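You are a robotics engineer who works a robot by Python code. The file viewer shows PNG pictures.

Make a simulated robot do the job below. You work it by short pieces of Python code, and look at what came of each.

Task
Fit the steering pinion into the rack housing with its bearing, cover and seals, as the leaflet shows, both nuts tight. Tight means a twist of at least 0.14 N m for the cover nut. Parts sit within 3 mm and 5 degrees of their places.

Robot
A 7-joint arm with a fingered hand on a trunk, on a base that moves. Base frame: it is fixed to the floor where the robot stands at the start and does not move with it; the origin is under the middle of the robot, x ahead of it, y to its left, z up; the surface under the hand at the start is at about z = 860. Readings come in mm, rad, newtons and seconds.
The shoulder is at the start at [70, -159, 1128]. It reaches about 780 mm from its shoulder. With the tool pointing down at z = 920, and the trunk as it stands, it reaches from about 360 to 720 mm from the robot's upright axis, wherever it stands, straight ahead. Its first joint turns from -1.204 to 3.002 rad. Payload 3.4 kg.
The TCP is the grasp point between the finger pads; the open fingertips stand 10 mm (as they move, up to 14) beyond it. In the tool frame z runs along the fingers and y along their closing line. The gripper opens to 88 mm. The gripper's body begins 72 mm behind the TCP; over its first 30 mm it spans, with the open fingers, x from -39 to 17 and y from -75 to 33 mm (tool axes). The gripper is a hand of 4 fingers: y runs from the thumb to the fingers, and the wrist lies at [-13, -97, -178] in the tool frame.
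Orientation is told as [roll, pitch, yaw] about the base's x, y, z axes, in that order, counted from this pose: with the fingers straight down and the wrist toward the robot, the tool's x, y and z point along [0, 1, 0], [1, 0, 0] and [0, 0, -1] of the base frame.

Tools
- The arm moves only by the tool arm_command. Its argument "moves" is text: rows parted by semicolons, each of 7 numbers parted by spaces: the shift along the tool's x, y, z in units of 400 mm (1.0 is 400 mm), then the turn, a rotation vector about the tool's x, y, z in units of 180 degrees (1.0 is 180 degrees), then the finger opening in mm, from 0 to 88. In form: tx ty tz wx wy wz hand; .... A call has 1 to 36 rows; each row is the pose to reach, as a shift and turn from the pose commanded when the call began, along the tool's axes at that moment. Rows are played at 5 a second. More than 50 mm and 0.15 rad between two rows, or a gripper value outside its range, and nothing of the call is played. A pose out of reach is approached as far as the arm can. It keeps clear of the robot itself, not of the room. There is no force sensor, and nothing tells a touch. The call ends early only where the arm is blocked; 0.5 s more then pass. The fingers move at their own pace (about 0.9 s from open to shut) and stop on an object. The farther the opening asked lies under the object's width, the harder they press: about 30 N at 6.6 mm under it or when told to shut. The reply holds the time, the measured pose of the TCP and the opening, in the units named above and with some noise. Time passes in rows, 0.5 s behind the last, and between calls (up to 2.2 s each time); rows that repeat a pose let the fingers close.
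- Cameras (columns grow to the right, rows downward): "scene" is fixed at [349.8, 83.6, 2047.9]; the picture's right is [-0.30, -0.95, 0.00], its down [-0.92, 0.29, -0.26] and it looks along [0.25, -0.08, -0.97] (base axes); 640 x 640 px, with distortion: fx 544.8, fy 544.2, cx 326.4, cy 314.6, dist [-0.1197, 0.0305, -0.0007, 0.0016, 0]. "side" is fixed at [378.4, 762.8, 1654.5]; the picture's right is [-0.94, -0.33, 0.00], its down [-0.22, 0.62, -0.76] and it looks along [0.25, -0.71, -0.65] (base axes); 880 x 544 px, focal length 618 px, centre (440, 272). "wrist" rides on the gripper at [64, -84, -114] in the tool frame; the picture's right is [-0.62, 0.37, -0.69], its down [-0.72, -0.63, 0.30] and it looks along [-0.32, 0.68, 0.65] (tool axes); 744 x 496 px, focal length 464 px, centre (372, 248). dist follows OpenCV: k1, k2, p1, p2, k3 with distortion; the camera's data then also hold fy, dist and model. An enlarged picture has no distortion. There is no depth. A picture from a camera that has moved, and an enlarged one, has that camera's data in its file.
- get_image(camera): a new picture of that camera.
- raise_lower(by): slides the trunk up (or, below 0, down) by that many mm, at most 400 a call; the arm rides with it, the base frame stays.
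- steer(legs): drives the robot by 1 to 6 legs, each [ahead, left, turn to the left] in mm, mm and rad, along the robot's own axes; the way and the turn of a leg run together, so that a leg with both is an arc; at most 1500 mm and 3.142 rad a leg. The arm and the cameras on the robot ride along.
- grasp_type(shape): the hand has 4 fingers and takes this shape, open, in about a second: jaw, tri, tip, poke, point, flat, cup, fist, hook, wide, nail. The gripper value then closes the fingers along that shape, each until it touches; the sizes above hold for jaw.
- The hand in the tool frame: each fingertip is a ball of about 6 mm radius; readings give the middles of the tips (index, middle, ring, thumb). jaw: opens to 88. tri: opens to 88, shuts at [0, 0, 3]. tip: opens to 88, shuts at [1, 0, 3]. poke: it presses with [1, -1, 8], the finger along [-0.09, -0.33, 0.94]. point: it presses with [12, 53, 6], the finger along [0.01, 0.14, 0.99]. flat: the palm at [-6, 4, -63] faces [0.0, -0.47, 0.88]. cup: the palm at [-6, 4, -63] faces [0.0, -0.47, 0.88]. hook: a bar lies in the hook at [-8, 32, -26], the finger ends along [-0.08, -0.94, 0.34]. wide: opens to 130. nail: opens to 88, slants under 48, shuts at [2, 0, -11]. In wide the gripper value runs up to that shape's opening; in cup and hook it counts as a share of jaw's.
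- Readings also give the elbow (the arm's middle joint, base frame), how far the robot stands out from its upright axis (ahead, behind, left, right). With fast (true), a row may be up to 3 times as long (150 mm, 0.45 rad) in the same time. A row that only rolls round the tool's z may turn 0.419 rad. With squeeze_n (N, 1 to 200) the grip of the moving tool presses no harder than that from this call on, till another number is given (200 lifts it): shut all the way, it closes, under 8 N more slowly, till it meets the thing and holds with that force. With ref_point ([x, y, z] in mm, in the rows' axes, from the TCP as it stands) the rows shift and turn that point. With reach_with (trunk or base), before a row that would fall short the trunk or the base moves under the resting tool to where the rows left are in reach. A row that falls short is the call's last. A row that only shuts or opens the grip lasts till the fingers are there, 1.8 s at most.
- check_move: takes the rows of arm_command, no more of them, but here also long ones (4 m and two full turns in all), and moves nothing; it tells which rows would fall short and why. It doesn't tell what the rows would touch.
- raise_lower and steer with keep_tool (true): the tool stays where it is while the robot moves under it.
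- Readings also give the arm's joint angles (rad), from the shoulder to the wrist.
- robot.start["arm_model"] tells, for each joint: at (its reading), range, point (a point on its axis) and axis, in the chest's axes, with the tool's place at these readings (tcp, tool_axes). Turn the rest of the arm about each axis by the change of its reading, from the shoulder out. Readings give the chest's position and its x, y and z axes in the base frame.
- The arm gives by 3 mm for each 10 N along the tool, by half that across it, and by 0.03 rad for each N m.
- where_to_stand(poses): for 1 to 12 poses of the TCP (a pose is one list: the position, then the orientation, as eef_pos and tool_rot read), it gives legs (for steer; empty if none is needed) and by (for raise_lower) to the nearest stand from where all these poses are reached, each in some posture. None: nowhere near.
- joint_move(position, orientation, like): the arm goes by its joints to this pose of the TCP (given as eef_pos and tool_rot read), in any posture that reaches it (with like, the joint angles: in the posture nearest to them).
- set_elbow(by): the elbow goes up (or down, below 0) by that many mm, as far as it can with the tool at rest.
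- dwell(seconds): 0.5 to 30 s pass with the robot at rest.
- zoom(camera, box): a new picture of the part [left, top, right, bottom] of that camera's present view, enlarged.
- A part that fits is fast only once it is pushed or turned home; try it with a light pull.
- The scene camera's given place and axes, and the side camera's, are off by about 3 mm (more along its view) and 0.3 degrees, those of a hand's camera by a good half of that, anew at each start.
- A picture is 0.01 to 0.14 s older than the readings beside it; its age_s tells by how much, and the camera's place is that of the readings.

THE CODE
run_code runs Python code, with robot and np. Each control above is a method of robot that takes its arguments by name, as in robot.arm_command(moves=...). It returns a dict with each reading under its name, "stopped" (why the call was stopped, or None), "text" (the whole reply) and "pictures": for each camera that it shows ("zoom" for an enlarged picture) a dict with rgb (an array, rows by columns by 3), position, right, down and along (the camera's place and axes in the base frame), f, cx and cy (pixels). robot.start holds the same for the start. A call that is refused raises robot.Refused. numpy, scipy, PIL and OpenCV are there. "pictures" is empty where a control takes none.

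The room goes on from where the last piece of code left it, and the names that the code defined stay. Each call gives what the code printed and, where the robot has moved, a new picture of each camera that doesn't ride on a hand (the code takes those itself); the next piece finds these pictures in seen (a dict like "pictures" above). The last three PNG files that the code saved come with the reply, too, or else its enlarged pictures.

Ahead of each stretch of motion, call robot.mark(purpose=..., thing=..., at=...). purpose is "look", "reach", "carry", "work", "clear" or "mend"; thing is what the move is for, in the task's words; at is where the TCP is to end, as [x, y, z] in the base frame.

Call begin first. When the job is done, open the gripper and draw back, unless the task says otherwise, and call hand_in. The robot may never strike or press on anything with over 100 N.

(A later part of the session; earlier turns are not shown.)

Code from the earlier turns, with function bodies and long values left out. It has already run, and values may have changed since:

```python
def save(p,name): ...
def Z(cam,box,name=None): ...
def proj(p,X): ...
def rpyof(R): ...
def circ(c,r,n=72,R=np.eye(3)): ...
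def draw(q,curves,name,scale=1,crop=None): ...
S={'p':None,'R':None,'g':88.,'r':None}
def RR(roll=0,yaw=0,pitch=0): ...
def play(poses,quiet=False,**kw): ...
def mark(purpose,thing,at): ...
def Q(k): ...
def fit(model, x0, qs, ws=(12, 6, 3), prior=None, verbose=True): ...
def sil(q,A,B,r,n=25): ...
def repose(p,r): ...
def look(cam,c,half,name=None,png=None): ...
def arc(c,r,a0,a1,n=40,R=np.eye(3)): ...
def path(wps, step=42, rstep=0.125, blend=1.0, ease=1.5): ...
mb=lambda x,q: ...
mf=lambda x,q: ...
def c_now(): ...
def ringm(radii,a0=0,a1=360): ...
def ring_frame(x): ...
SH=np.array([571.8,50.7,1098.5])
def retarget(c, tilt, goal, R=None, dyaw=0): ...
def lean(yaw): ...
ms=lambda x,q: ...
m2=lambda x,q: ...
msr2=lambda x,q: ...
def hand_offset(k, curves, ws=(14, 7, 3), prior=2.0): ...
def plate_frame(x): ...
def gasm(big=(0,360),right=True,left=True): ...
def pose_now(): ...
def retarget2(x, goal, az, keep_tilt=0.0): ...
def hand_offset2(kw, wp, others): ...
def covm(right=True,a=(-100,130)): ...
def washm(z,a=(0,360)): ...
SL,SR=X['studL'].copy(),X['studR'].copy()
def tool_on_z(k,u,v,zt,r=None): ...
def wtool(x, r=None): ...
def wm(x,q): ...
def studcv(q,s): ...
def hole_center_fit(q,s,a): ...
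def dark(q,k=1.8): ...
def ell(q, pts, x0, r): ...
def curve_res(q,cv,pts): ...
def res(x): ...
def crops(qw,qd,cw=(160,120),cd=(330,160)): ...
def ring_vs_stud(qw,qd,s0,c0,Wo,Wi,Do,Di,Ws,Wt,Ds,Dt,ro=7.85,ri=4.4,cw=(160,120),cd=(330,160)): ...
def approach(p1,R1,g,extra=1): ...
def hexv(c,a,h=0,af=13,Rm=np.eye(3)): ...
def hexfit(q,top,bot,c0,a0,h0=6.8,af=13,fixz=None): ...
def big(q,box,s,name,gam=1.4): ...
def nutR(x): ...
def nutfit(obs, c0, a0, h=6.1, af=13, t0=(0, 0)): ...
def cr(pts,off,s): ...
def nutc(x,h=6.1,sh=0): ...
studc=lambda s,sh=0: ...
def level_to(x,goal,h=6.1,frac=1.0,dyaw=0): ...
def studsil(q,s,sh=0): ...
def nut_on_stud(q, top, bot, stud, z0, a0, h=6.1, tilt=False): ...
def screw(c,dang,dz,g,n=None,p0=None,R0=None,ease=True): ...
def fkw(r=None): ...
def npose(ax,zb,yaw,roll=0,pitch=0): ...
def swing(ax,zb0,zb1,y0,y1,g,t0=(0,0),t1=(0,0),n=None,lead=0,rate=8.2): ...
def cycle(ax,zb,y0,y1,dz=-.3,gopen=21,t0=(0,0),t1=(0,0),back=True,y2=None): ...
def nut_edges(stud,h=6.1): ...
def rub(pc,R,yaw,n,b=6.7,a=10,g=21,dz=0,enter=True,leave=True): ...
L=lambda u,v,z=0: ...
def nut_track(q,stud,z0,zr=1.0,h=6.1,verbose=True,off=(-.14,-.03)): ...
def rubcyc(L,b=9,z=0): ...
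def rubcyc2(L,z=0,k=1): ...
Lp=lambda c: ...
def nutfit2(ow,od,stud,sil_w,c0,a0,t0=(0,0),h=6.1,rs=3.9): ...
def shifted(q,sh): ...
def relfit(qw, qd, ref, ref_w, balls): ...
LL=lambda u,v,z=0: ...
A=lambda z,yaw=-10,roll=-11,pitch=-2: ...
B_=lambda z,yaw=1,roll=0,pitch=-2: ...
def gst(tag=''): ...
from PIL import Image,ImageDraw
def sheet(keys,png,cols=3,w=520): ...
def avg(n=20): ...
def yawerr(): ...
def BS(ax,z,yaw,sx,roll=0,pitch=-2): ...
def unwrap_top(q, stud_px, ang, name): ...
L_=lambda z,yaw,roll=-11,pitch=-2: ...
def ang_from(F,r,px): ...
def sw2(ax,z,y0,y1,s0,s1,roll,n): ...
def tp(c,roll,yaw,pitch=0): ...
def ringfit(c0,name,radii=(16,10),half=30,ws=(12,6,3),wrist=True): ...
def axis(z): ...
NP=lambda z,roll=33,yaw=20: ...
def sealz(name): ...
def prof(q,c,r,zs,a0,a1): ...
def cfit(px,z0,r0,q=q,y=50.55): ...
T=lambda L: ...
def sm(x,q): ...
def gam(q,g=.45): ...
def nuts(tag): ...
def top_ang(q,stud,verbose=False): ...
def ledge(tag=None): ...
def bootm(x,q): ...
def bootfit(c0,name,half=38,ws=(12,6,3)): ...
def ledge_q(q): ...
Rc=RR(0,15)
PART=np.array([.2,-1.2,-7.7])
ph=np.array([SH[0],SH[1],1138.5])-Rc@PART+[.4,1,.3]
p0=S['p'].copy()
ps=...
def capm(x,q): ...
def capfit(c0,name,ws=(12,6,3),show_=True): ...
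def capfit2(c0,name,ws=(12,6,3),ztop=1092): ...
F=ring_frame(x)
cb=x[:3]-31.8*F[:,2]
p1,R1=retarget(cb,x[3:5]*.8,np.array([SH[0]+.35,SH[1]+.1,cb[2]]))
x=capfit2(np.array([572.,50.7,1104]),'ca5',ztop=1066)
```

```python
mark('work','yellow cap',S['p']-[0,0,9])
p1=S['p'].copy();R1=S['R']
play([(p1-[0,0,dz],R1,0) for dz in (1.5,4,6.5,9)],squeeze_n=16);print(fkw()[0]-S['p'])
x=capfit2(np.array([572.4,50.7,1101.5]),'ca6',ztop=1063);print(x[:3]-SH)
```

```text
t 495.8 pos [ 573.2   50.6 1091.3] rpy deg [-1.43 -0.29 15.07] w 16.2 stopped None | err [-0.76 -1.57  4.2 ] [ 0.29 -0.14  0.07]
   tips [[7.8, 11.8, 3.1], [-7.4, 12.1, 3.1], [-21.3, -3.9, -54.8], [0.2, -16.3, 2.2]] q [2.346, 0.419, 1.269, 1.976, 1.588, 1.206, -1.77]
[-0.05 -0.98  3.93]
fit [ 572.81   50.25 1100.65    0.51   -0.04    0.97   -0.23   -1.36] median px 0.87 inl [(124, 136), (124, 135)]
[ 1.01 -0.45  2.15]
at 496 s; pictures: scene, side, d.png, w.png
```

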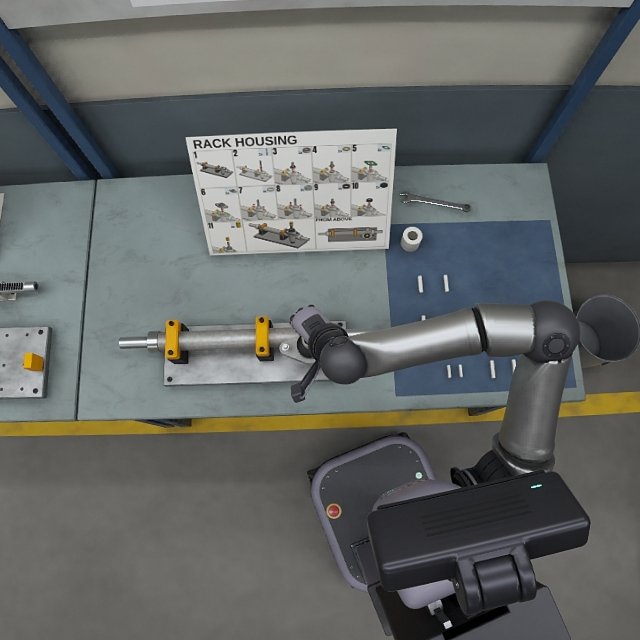

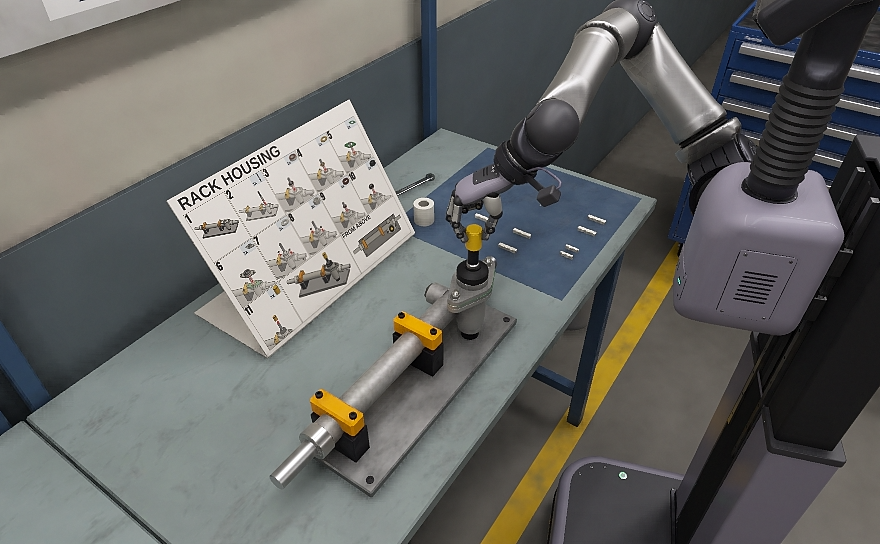

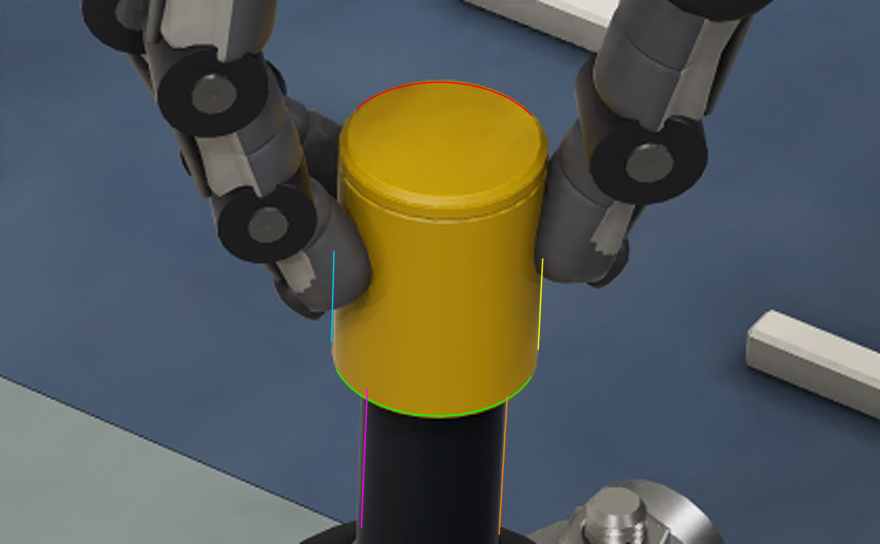

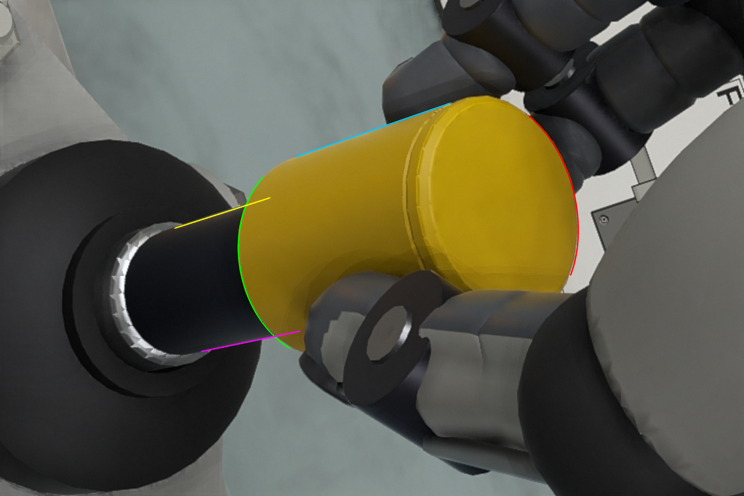

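```python
def capz(name):
    qd=look('side',[572.4,50.7,1081.5],35,name)
    m=lambda x,q:[arc(np.r_[572.7,50.4,x[0]-.3],12.0,227,347,30,np.eye(3)),arc(np.r_[572.6,50.4,x[0]-31.8],12.5,37,177,30,np.eye(3))]
    x=fit(m,[1100.7],[qd],ws=(14,6,3));draw(qd,m(x,qd),'d.png');return x[0]
capz('ca7')
play([(p1-[0,0,12],R1,0)],quiet=True,squeeze_n=18);print(fkw()[0]-S['p']);capz('ca8')
zn=S['p'][2]+(fkw()[0]-S['p'])[2]-.5
play([(np.r_[p1[:2],zn],R1,0),(np.r_[p1[:2],zn+2.5],R1,0)],quiet=True,squeeze_n=6);print(fkw()[0]-S['p'],S['r']['fingertips']);capz('ca9')
```

```text
fit [1100.75] median px 1.01 inl [(60, 60)]
[-0.13 -0.77  5.94]
fit [1100.75] median px 1.07 inl [(60, 60)]
[-0.86 -1.56  0.82] [[7.9, 12.9, 4.0], [-6.9, 13.1, 2.8], [-21.3, -3.9, -54.8], [0.7, -17.7, 3.0]]
fit [1100.7] median px 1.39 inl [(60, 60)]
at 497 s; pictures: scene, side, d.png
```

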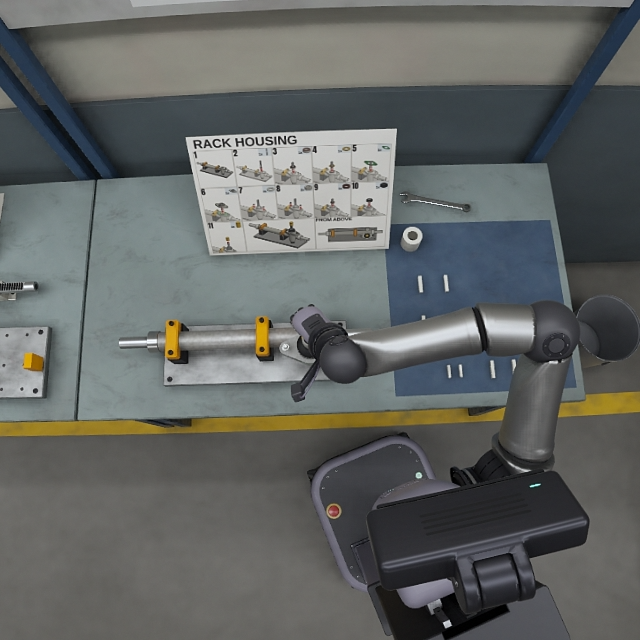

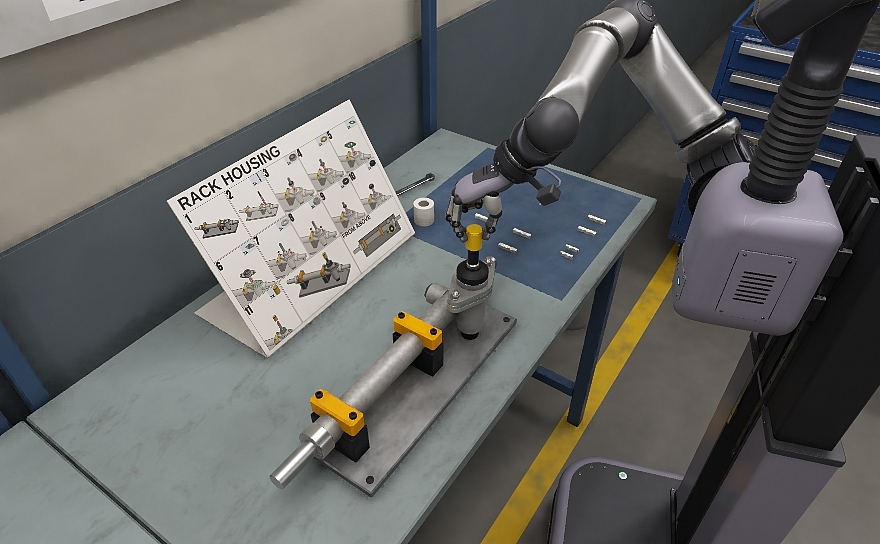

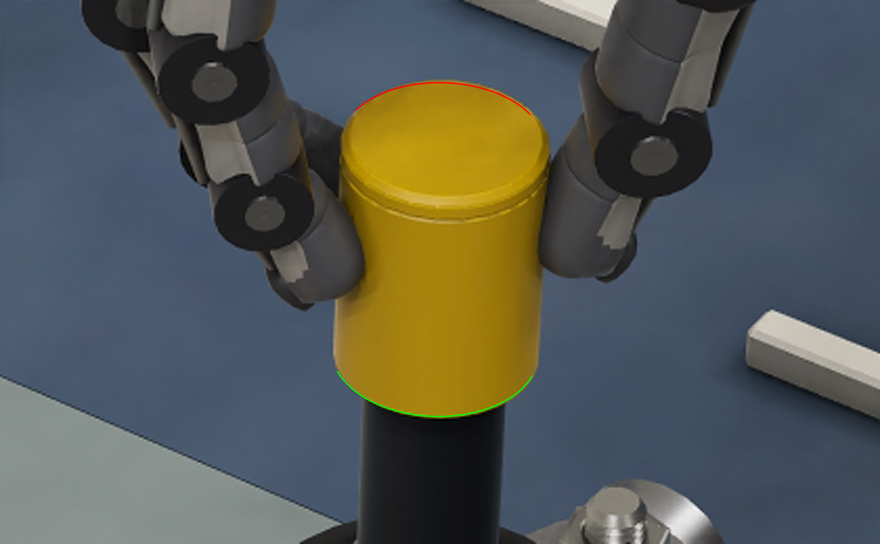

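```python
p2=S['p'].copy()
play([(p2+[0,0,3],R1,0)],quiet=True,squeeze_n=6);print(fkw()[0]-S['p'],S['r']['fingertips']);capz('ca10')
```

```text
[-1.62 -1.31 -1.26] [[7.3, 13.0, 2.8], [-7.8, 14.0, 3.0], [-21.3, -3.9, -54.8], [1.0, -18.7, 2.4]]
fit [1100.72] median px 1.3 inl [(60, 60)]
at 498 s; pictures: scene, side, d.png
```

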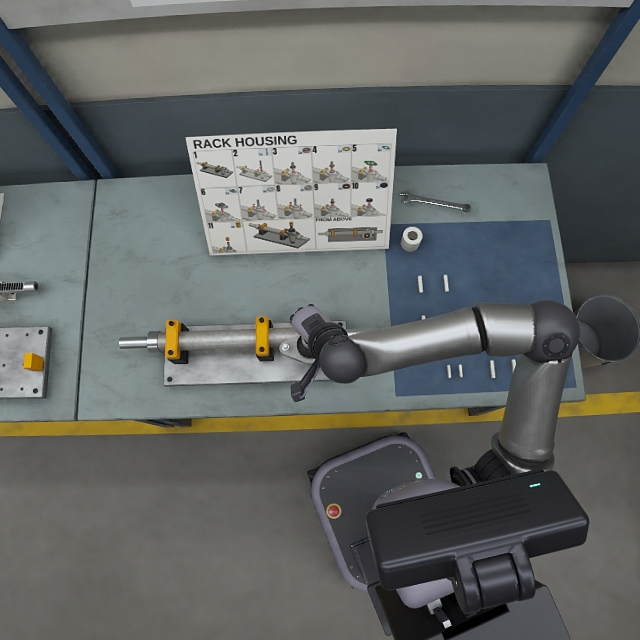

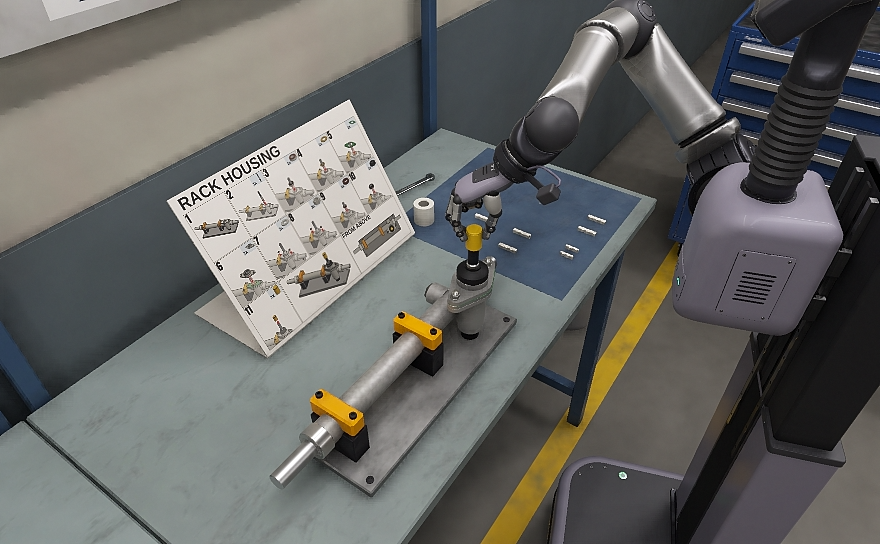

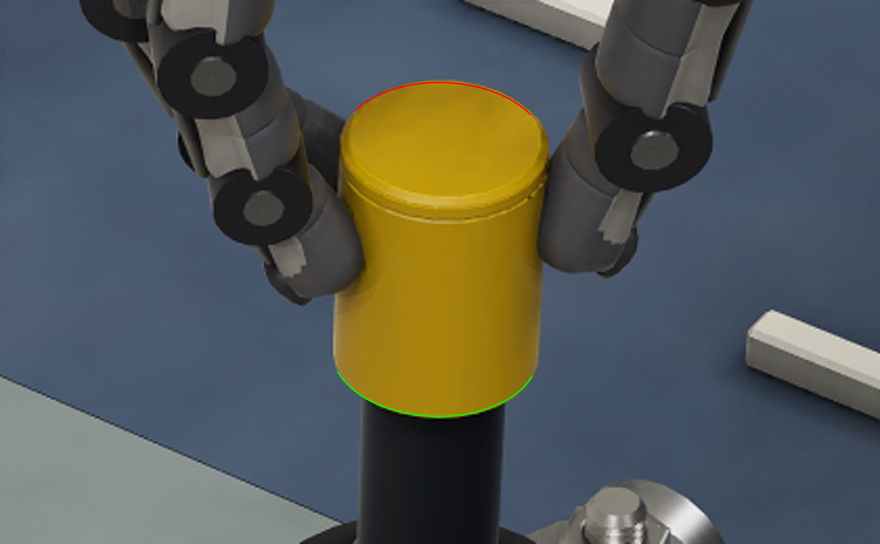

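```python
p2=S['p'].copy();pe=np.array([545,-130,1175.])
mark('clear','yellow cap',pe)
ps=[(p2-[0,0,1.5],R1,70),(p2+[0,0,5],R1,70)]
sp,sR,sg=S['p'],S['R'],S['g'];S['p'],S['R'],S['g']=ps[-1]
ps+=path([(p2+[0,-3,48],None,None,26),(pe,RR(0,0),None)],step=42,blend=1.5,ease=1.5)
S['p'],S['R'],S['g']=sp,sR,sg
play(ps,squeeze_n=30)
nuts('z3');print(ledge_q(Q('z3L_side')));capz('ca11')
qs=look('scene',axis(1010),45,'fin','a.png');qd=look('side',axis(1030),80,'fin','d.png');print(top_ang(qs,SL),top_ang(qs,SR),top_ang(Q('z1_scene'),SR),top_ang(Q('bo6_scene'),SR))
save(look('side',axis(1008),45,'fin2'),'b.png')
```

```text
t 500.8 pos [ 544.2 -130.  1174.4] rpy deg [ 0.29 -0.34 -0.06] w 68.1 stopped None | err [-0.8  0.  -0.6] [ 0.29 -0.34 -0.06]
   tips [[6.9, 40.4, 4.0], [-6.8, 39.9, 3.4], [-20.6, -5.1, -46.9], [1.3, -40.5, 2.7]] q [2.621, 0.993, 1.272, 2.162, 1.752, 1.527, -1.946]
z 1006.85 ang 14.0 score 2.36
z 1006.91 ang 29.0 score 2.30
(np.float64(13.9), np.float64(7.8))
fit [1101.09] median px 1.5 inl [(60, 60)]
(np.float64(6.04), np.float64(16.0), np.float64(-0.3), np.float64(0.6)) (np.float64(5.77), np.float64(29.0), np.float64(0.0), np.float64(0.3)) (np.float64(5.7), np.float64(31.0), np.float64(0.0), np.float64(0.3)) (np.float64(4.45), np.float64(28.0), np.float64(0.0), np.float64(0.3))
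at 501 s; pictures: scene, side, a.png, d.png, b.png
```

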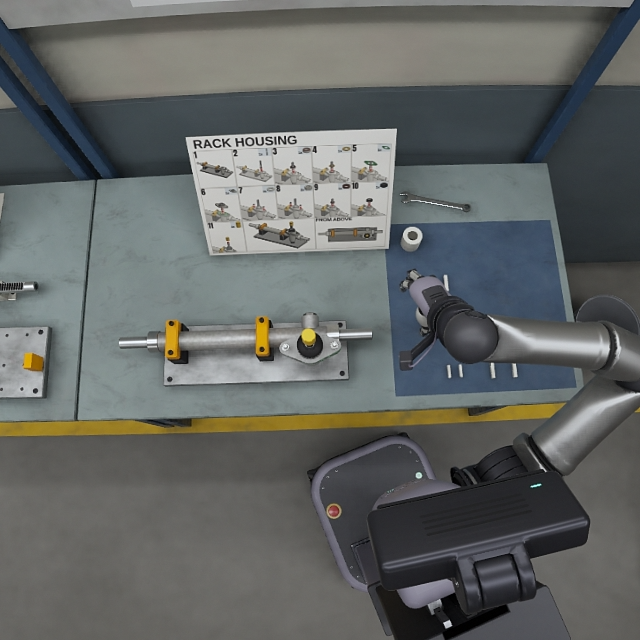

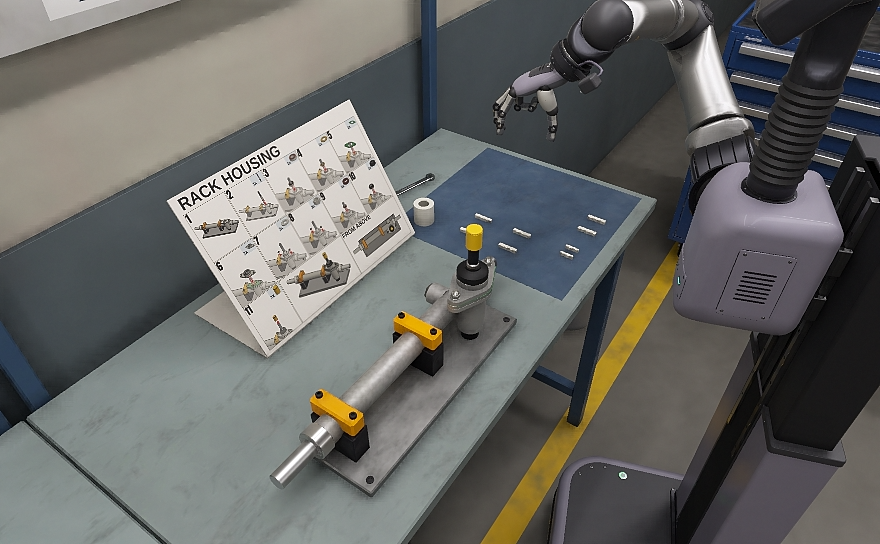

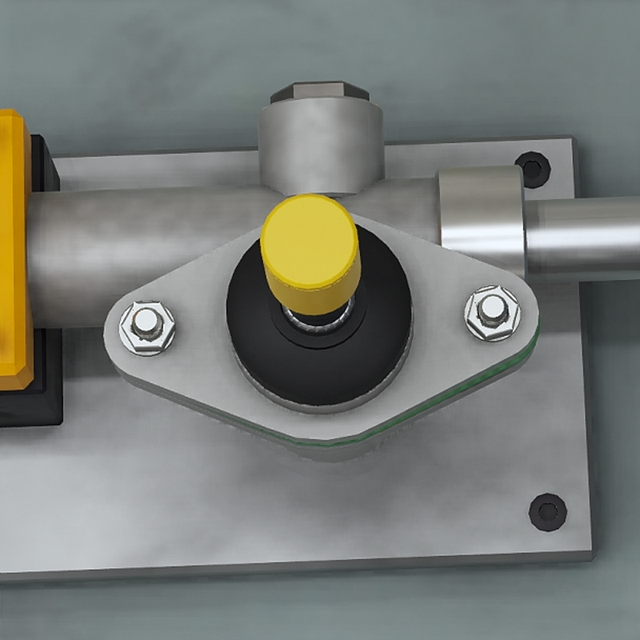

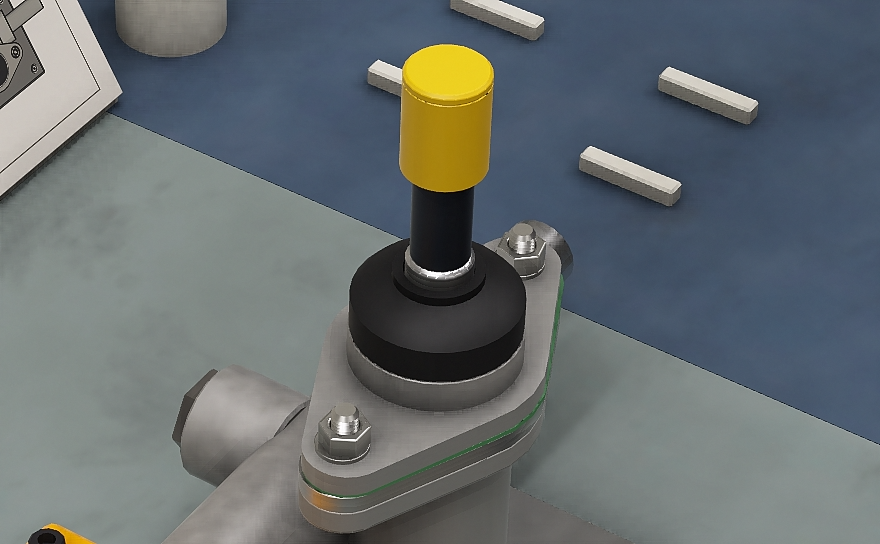

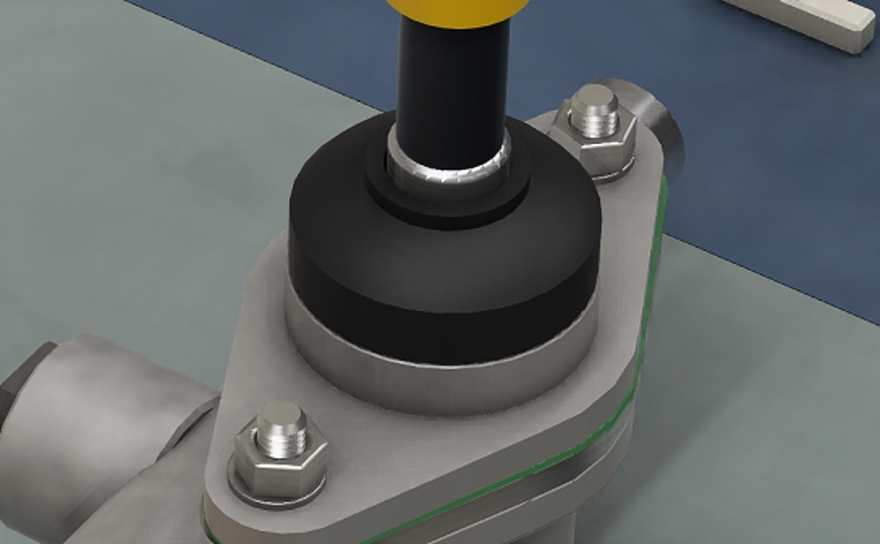

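```python
x=capfit(np.array([572.2,50.5,1100.8]),'ca12',ws=(8,4,2));print(x[:3]-SH)
xb=bootfit(axis(1031.3),'bo11',ws=(6,3))
a=robot.start['pictures']['scene']['rgb'];b=robot.get_image(camera='scene')['pictures']['scene']['rgb']
Image.fromarray(np.vstack([a[120:420,100:600],b[120:420,100:600]])).resize((1000,1200),Image.BICUBIC).save('a.png')
a=robot.start['pictures']['side']['rgb'];b=robot.get_image(camera='side')['pictures']['side']['rgb']
Image.fromarray(np.vstack([a[120:360,360:680],b[120:360,360:680]])).resize((800,1200),Image.BICUBIC).save('b.png')
Z('side',[280,245,370,305],'c.png');0
```

```text
fit [ 572.44   50.43 1101.27    0.35   -0.1 ] median px 0.49 inl [(98, 110), (110, 110)]
[ 0.64 -0.27  2.77]
fit [ 572.6    49.83 1030.33   -0.06   -3.78] median px 0.67 inl [(147, 202), (134, 202)]
at 501 s; pictures: a.png, b.png, c.png
```

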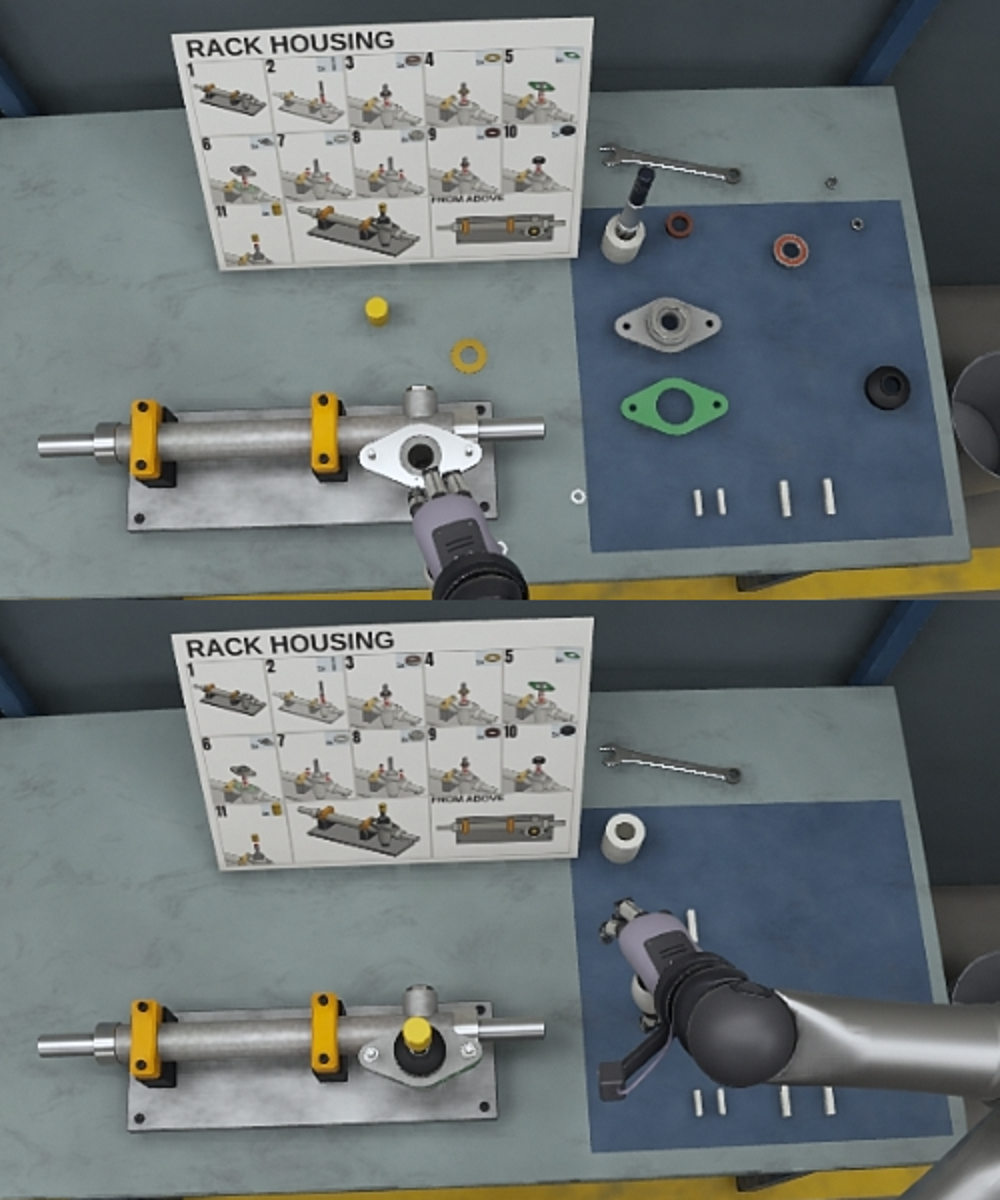

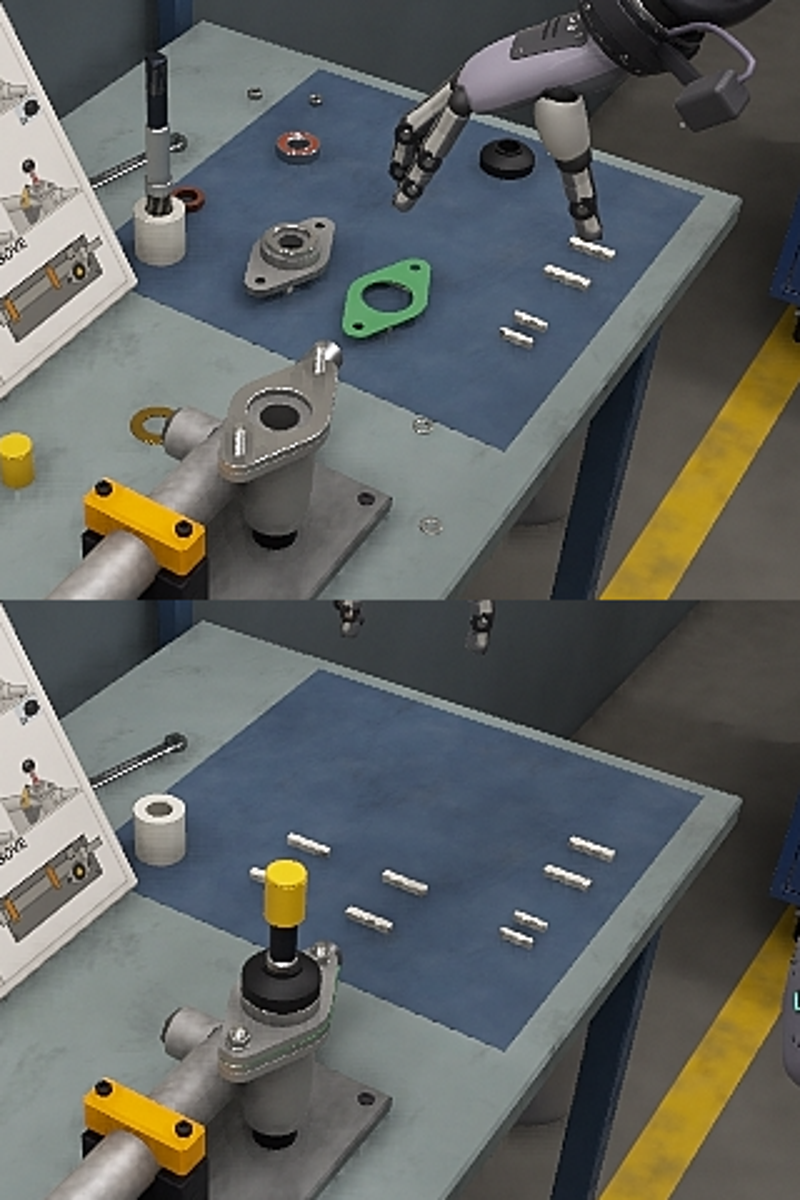

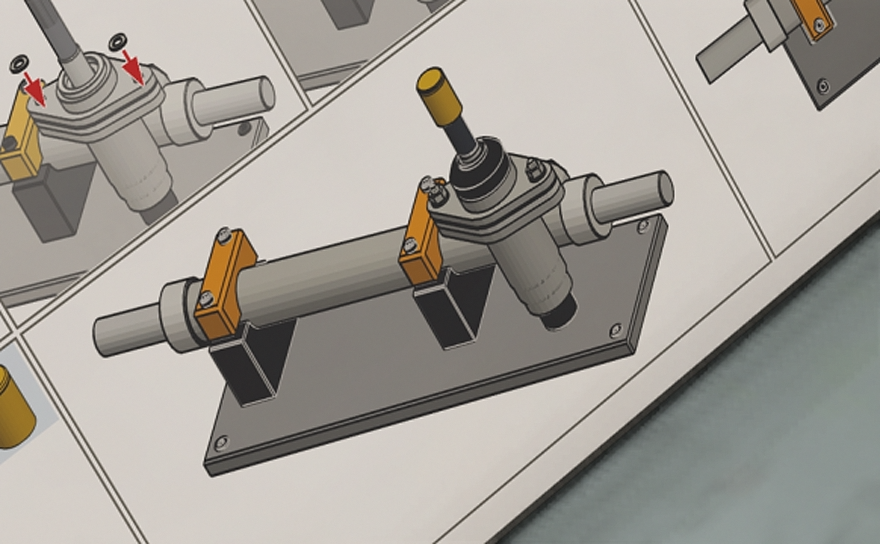

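```python
qa=gam(Q('bo10_side'));qb=gam(Q('bo11_side'))
for q in (qa,qb):
    m=lambda x,q:[arc(np.r_[572.41,50.3,x[0]-10],25.5,47,167,40,np.eye(3)),arc(np.r_[572.41,50.3,x[0]-20.2],25.5,47,167,40,np.eye(3))]
    xx=fit(m,[1031.25],[q],ws=(5,3))
draw(qb,bootm(np.array([572.41,50.3,1031.24,0,0]),qb),'d.png')
```

```text
fit [1031.42] median px 0.34 inl [(58, 80)]
fit [1031.42] median px 0.39 inl [(57, 80)]
at 501 s; pictures: d.png
```

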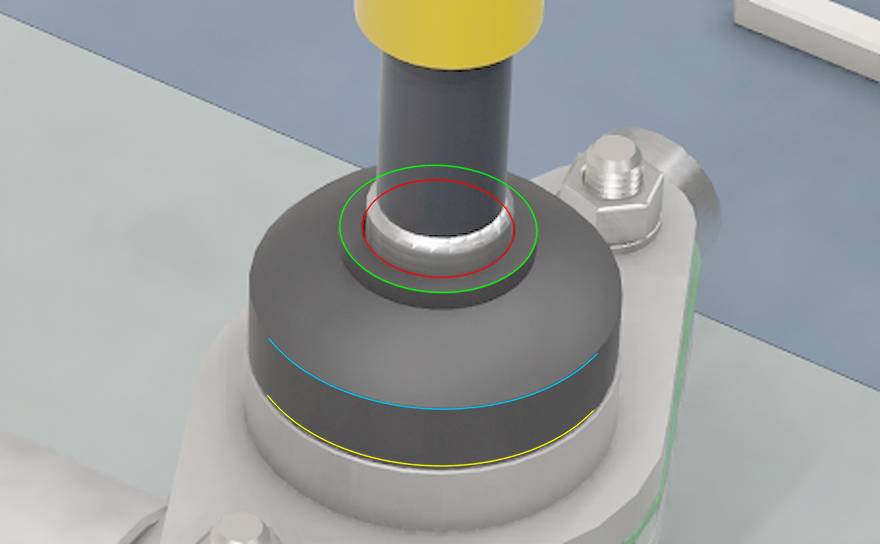

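Request:
hand_in()

```text
Handed in.
```

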